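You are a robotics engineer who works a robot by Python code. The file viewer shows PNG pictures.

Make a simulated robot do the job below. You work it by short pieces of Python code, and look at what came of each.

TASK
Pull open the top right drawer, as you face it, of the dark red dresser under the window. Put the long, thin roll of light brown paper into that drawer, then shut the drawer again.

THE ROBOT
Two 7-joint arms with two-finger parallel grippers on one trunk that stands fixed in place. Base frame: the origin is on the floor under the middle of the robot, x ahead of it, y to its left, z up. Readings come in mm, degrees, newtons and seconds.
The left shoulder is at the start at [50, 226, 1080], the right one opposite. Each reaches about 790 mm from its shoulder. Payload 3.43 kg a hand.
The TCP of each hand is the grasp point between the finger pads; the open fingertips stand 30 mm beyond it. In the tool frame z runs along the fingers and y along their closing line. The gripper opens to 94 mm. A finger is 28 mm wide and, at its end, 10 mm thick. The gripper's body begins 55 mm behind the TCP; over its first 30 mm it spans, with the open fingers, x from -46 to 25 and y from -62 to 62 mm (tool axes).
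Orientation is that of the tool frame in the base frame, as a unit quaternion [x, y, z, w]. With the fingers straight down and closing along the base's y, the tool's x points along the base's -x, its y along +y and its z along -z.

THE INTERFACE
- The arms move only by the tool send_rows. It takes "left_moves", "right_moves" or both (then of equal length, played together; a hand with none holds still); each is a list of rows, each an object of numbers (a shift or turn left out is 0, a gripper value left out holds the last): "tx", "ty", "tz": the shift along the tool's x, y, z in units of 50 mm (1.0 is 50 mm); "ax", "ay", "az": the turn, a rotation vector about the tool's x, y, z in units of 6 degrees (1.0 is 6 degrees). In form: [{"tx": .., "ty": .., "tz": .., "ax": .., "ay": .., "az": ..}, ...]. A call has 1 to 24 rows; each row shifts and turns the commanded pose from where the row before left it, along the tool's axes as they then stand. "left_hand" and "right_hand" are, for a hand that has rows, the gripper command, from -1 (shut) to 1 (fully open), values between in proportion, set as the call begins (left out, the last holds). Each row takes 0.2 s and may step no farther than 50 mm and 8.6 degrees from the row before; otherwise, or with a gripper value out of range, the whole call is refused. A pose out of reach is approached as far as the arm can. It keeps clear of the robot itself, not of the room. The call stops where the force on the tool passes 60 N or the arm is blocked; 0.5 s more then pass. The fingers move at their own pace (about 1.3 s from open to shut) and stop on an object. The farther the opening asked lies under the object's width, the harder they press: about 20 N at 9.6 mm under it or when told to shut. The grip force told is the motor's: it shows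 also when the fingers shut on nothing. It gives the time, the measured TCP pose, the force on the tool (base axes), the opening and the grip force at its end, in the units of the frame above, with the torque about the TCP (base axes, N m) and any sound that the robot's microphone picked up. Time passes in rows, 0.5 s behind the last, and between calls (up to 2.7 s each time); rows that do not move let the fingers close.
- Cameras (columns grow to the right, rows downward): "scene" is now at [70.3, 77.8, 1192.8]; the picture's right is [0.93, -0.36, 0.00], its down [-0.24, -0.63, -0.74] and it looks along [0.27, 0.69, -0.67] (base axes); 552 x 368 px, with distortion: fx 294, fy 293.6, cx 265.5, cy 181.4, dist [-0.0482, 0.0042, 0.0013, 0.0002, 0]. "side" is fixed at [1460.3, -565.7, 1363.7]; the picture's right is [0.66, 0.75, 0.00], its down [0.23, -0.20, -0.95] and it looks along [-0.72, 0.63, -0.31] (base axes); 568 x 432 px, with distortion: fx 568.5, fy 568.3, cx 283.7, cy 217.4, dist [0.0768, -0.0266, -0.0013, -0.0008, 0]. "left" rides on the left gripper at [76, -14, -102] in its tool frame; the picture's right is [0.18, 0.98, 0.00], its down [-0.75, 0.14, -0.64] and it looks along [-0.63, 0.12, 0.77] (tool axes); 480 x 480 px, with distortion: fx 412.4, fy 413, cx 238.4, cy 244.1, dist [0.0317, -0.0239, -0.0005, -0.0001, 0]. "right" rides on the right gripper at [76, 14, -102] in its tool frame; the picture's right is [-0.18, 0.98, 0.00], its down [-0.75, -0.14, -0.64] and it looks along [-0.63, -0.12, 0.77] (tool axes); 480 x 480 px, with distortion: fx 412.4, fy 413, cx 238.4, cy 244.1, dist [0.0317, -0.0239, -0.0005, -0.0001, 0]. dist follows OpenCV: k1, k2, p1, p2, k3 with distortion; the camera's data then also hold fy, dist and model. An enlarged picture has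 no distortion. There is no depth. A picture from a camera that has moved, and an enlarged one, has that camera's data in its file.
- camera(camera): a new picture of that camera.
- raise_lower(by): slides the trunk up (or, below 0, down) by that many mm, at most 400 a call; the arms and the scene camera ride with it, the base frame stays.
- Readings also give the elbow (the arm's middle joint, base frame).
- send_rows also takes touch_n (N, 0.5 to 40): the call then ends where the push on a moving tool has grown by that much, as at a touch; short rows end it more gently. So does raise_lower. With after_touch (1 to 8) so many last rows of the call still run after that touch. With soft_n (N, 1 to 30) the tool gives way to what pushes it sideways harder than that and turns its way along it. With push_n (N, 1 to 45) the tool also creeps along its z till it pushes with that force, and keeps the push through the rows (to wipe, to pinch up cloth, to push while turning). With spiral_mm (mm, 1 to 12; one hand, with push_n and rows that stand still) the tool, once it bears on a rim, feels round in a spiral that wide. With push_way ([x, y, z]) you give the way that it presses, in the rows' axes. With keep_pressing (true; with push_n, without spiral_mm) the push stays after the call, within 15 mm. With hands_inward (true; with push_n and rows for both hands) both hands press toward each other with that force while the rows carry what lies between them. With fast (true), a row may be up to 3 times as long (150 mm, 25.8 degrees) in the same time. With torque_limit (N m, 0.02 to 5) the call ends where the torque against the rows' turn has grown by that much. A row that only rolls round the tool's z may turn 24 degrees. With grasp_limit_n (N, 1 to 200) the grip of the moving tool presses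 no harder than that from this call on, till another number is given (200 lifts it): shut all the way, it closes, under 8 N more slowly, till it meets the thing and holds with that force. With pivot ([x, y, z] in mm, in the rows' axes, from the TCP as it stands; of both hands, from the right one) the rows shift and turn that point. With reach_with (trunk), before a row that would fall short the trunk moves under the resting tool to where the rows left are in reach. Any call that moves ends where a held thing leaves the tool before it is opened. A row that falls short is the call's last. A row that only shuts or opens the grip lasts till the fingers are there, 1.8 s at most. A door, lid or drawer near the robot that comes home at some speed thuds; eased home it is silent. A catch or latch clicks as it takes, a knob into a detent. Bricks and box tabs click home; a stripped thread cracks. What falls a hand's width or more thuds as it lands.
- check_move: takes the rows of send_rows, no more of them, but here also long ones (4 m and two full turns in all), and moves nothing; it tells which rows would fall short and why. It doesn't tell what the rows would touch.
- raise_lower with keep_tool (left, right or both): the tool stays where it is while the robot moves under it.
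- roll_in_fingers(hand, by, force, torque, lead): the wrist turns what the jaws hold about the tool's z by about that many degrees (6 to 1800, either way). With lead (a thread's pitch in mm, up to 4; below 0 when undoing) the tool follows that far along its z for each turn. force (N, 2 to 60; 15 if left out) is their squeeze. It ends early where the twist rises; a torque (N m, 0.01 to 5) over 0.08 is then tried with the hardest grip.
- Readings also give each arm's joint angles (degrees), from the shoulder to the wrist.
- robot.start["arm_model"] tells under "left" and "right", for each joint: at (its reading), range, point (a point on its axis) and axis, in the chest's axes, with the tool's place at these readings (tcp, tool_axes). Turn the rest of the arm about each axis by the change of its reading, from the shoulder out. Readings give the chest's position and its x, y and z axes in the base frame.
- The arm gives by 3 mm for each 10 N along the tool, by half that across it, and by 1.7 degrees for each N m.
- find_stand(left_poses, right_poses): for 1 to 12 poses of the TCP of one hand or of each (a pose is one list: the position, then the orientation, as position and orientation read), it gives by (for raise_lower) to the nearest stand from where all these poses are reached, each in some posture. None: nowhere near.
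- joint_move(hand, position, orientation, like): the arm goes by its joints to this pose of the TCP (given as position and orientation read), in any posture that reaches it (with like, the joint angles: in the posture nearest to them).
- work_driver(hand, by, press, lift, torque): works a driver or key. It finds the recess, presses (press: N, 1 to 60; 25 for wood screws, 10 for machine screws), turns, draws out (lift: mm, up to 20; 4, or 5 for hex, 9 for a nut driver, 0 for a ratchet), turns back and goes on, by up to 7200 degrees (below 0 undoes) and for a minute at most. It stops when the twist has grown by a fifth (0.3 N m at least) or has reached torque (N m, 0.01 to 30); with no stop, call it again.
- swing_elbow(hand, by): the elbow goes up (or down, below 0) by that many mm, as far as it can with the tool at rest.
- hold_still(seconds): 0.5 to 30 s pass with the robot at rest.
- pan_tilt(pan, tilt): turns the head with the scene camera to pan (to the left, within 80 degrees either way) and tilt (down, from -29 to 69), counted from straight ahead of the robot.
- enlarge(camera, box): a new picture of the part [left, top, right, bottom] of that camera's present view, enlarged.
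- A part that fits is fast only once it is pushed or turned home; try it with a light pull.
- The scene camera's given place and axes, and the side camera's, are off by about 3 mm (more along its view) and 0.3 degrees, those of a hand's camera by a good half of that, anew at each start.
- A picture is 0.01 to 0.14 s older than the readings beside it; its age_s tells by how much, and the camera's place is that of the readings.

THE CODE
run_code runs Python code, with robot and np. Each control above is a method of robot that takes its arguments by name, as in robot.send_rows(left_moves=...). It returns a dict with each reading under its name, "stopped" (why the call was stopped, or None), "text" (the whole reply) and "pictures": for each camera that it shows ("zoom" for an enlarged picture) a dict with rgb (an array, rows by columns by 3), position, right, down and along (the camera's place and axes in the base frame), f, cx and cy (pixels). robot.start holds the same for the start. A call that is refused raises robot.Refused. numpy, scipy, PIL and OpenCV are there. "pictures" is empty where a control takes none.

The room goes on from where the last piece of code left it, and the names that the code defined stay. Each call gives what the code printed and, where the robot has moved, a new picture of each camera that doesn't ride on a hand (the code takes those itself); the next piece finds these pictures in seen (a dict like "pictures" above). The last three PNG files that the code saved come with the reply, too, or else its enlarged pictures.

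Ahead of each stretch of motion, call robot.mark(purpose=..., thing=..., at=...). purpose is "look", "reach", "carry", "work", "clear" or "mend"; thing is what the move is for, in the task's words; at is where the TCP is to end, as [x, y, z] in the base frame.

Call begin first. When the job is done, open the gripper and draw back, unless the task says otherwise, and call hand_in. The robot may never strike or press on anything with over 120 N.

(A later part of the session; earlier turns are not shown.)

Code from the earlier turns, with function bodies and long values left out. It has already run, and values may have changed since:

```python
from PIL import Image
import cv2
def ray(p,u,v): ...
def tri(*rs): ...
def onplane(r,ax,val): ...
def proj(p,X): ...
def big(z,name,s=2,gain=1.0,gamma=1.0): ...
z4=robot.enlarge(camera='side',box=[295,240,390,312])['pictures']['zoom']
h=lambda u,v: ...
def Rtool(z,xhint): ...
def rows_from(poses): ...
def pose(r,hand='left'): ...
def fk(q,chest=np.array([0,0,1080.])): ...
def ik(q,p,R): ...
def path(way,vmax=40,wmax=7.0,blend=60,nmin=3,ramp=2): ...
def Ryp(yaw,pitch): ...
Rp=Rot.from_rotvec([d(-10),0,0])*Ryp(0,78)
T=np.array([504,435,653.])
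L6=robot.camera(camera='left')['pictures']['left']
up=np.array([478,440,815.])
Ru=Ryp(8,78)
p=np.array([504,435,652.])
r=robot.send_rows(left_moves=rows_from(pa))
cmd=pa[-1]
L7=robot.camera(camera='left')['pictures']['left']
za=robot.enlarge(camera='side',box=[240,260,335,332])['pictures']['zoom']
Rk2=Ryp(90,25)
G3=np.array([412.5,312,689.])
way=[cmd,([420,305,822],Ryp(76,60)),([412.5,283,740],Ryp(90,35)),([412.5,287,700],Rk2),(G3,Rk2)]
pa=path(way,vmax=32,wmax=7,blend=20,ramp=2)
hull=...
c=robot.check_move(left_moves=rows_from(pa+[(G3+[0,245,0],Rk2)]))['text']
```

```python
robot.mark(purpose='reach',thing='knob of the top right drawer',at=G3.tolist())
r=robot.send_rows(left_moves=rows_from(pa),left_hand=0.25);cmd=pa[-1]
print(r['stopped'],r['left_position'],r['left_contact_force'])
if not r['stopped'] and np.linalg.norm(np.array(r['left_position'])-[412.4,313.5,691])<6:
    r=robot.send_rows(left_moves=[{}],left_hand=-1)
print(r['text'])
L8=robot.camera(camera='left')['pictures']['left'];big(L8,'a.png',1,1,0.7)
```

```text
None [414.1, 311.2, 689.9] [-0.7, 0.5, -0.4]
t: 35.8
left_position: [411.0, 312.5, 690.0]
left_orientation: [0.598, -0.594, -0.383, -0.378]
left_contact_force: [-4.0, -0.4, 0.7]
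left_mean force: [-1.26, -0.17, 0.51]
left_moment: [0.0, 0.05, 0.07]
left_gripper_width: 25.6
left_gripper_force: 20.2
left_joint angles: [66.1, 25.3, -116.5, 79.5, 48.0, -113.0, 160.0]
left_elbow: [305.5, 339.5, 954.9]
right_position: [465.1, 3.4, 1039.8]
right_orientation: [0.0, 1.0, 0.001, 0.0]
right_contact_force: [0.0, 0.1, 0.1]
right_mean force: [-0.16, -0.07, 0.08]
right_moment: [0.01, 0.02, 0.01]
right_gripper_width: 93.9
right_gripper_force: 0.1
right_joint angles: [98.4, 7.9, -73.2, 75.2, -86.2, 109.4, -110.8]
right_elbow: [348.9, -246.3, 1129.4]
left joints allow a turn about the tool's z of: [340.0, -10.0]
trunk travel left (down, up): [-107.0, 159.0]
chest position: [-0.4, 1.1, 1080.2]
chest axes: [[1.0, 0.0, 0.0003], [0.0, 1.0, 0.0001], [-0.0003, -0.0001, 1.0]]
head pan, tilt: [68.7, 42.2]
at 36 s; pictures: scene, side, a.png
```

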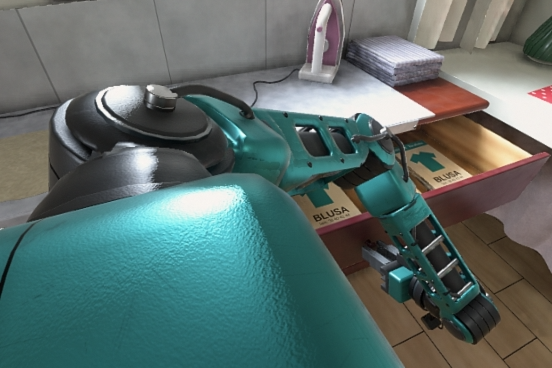

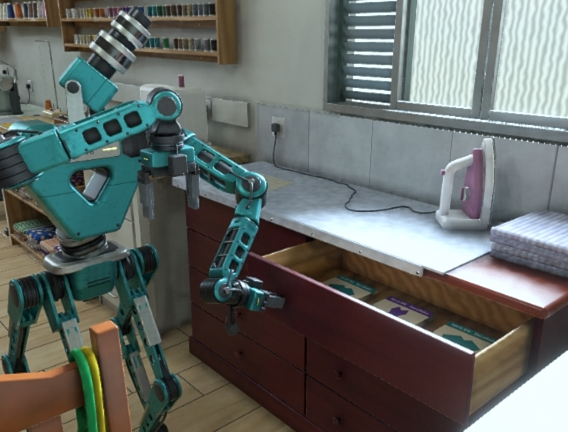

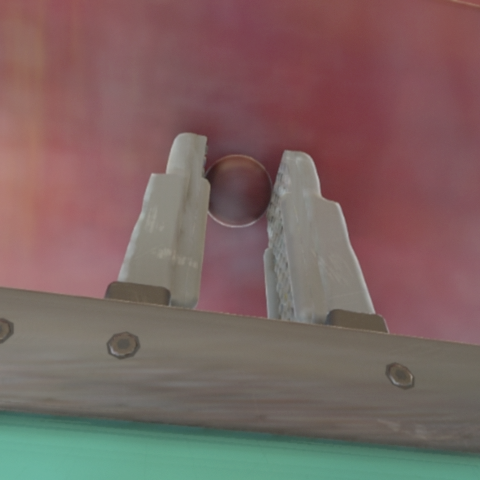

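```python
robot.mark(purpose='work',thing='top right drawer',at=[411.5,557,690])
pa=path([cmd,(G3+[-0.8,236,0.5],Rk2)],vmax=15,ramp=4)
r=robot.send_rows(left_moves=rows_from(pa),soft_n=10);cmd=pa[-1]
print(len(pa),r['stopped'],r['left_position'],r['left_contact_force'],r['left_elbow'])
if not r['stopped'] and abs(r['left_contact_force'][1])<20:
    n=int(np.ceil((556.5-r['left_position'][1]+6)/2.))
    pa=[(cmd[0]+[0,2.*i,0],Rk2) for i in range(n+1)]
    r=robot.send_rows(left_moves=rows_from(pa),touch_n=10)
print(r['text'])
L8=robot.camera(camera='left')['pictures']['left'];big(L8,'a.png',1,1,0.7)
za=robot.enlarge(camera='side',box=[160,130,568,432])['pictures']['zoom'];big(za,'b.png',2,1,0.7)
```

```text
21 None [411.5, 542.3, 688.9] [-4.2, -8.2, -0.2] [233.0, 453.4, 994.3]
t: 43.3
left_position: [412.7, 561.1, 690.1]
left_orientation: [0.598, -0.597, -0.379, -0.377]
left_contact_force: [-0.3, 0.6, 0.0]
left_moment: [-0.02, 0.12, 0.1]
left_gripper_width: 25.6
left_gripper_force: 19.9
left_joint angles: [66.5, 52.6, -117.9, 73.4, 32.9, -86.7, 143.2]
left_elbow: [229.0, 455.7, 991.8]
right_position: [465.3, 3.5, 1039.7]
right_orientation: [0.0, 1.0, 0.001, 0.0]
right_contact_force: [-0.1, -0.1, 1.0]
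right_moment: [0.0, 0.02, -0.01]
right_gripper_width: 93.9
right_gripper_force: 0.0
right_joint angles: [98.4, 7.8, -73.2, 75.2, -86.2, 109.4, -110.8]
right_elbow: [348.9, -246.3, 1129.4]
left joints allow a turn about the tool's z of: [320.0, -30.0]
trunk travel left (down, up): [-107.0, 160.0]
chest position: [-0.2, 1.1, 1080.2]
chest axes: [[1.0, 0.0, 0.0], [0.0, 1.0, 0.0], [0.0, 0.0, 1.0]]
head pan, tilt: [68.7, 42.2]
stopped in row 11 (left hand): the force on the tool changed by as much as was asked; the commanded pose now lies on the row's line, as far along as the tool got
at 43 s; pictures: scene, side, a.png, b.png
```

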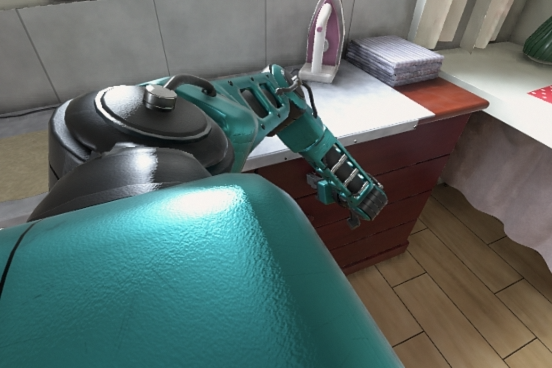

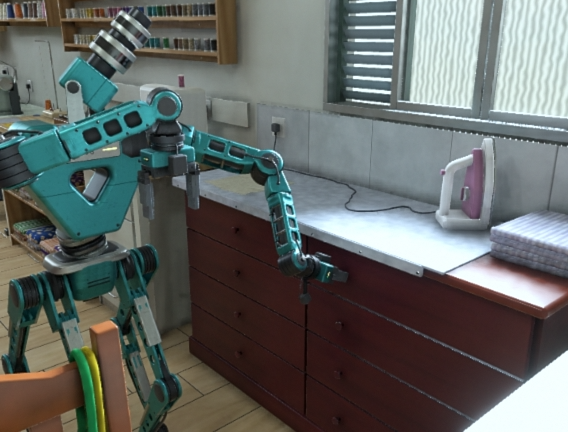

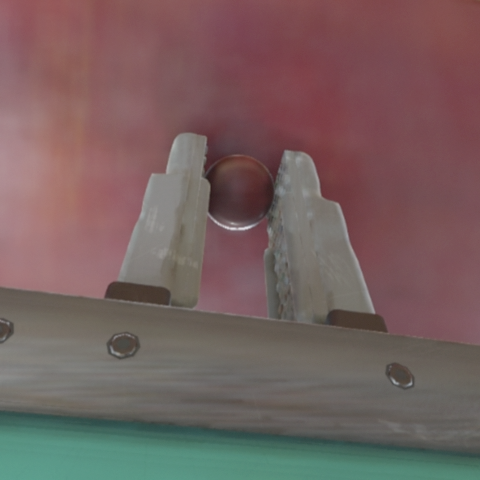

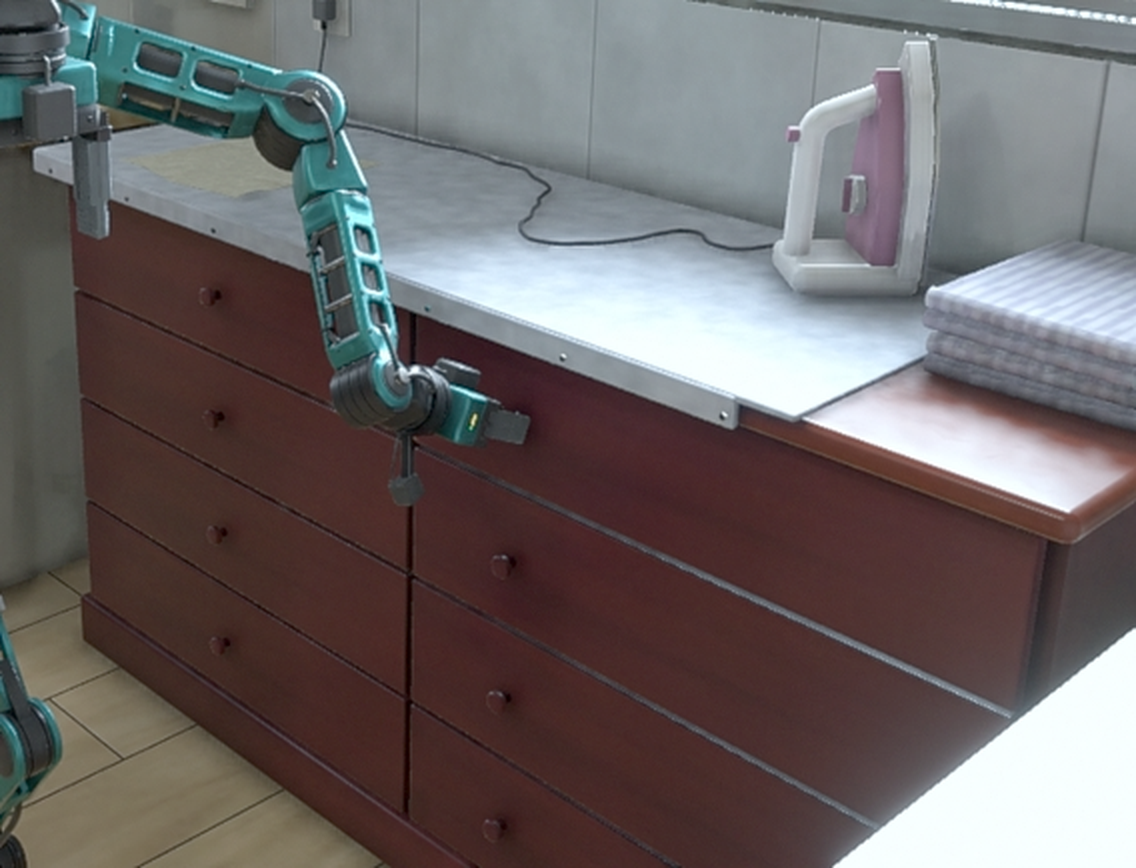

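```python
p,R=pose(r);end=p+Rk2.apply([0,0,-135])
robot.mark(purpose='clear',thing='knob of the top right drawer',at=end.tolist())
r=robot.send_rows(left_moves=[{}]+rows_from(path([(p,Rk2),(end,Rk2)],vmax=30,ramp=2)),left_hand=1)
print(r['text'])
za=robot.enlarge(camera='side',box=[295,240,390,312])['pictures']['zoom']
g=lambda z:(np.clip((z['rgb']/255.)**0.6,0,1)*255).astype(np.uint8)
Image.fromarray(np.hstack([g(z4),g(za)])).save('a.png')
m=cv2.matchTemplate(g(za),g(z4)[170:245,235:315],cv2.TM_CCOEFF_NORMED);print('knob shift px',np.array(cv2.minMaxLoc(m)[3])-[235,170])
```

```text
t: 46.4
left_position: [411.1, 437.5, 748.2]
left_orientation: [0.597, -0.596, -0.38, -0.38]
left_contact_force: [0.2, 0.8, -0.2]
left_moment: [-0.01, -0.02, 0.01]
left_gripper_width: 93.4
left_gripper_force: 0.1
left_joint angles: [71.6, 48.1, -113.3, 92.3, 37.2, -109.7, 148.1]
left_elbow: [252.0, 438.6, 1002.6]
right_position: [465.2, 3.5, 1039.7]
right_orientation: [0.0, 1.0, 0.001, 0.0]
right_contact_force: [-0.8, -0.6, 0.2]
right_moment: [0.01, -0.02, -0.04]
right_gripper_width: 93.9
right_gripper_force: 0.1
right_joint angles: [98.3, 7.9, -73.2, 75.3, -86.3, 109.3, -110.7]
right_elbow: [350.3, -247.8, 1130.0]
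left joints allow a turn about the tool's z of: [330.0, -30.0]
trunk travel left (down, up): [-107.0, 160.0]
chest position: [-0.3, 1.1, 1080.7]
chest axes: [[1.0, 0.0, 0.0001], [0.0, 1.0, 0.0], [-0.0001, 0.0, 1.0]]
head pan, tilt: [68.7, 42.2]
knob shift px [0 0]
at 46 s; pictures: scene, side, a.png
```

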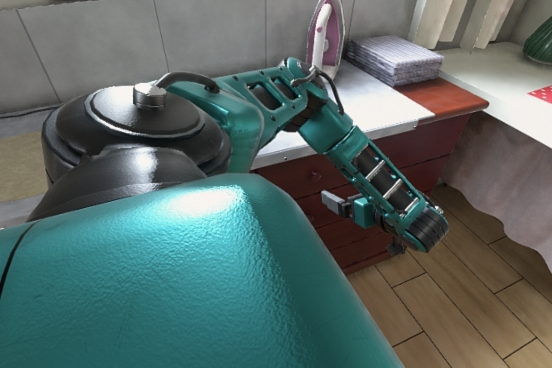

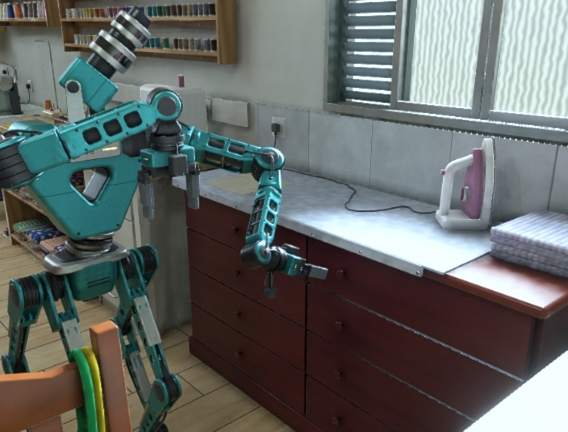

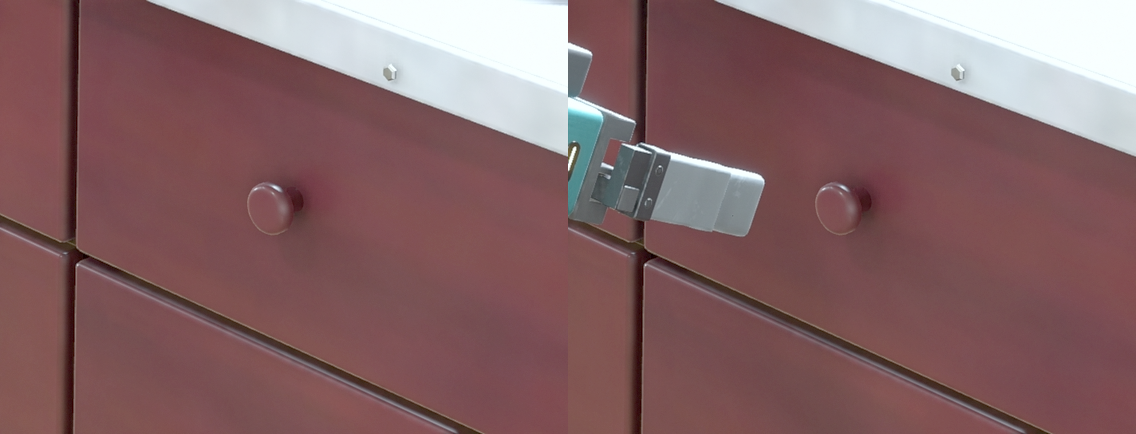

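Request:
hand_in()

```text
Handed in.
```

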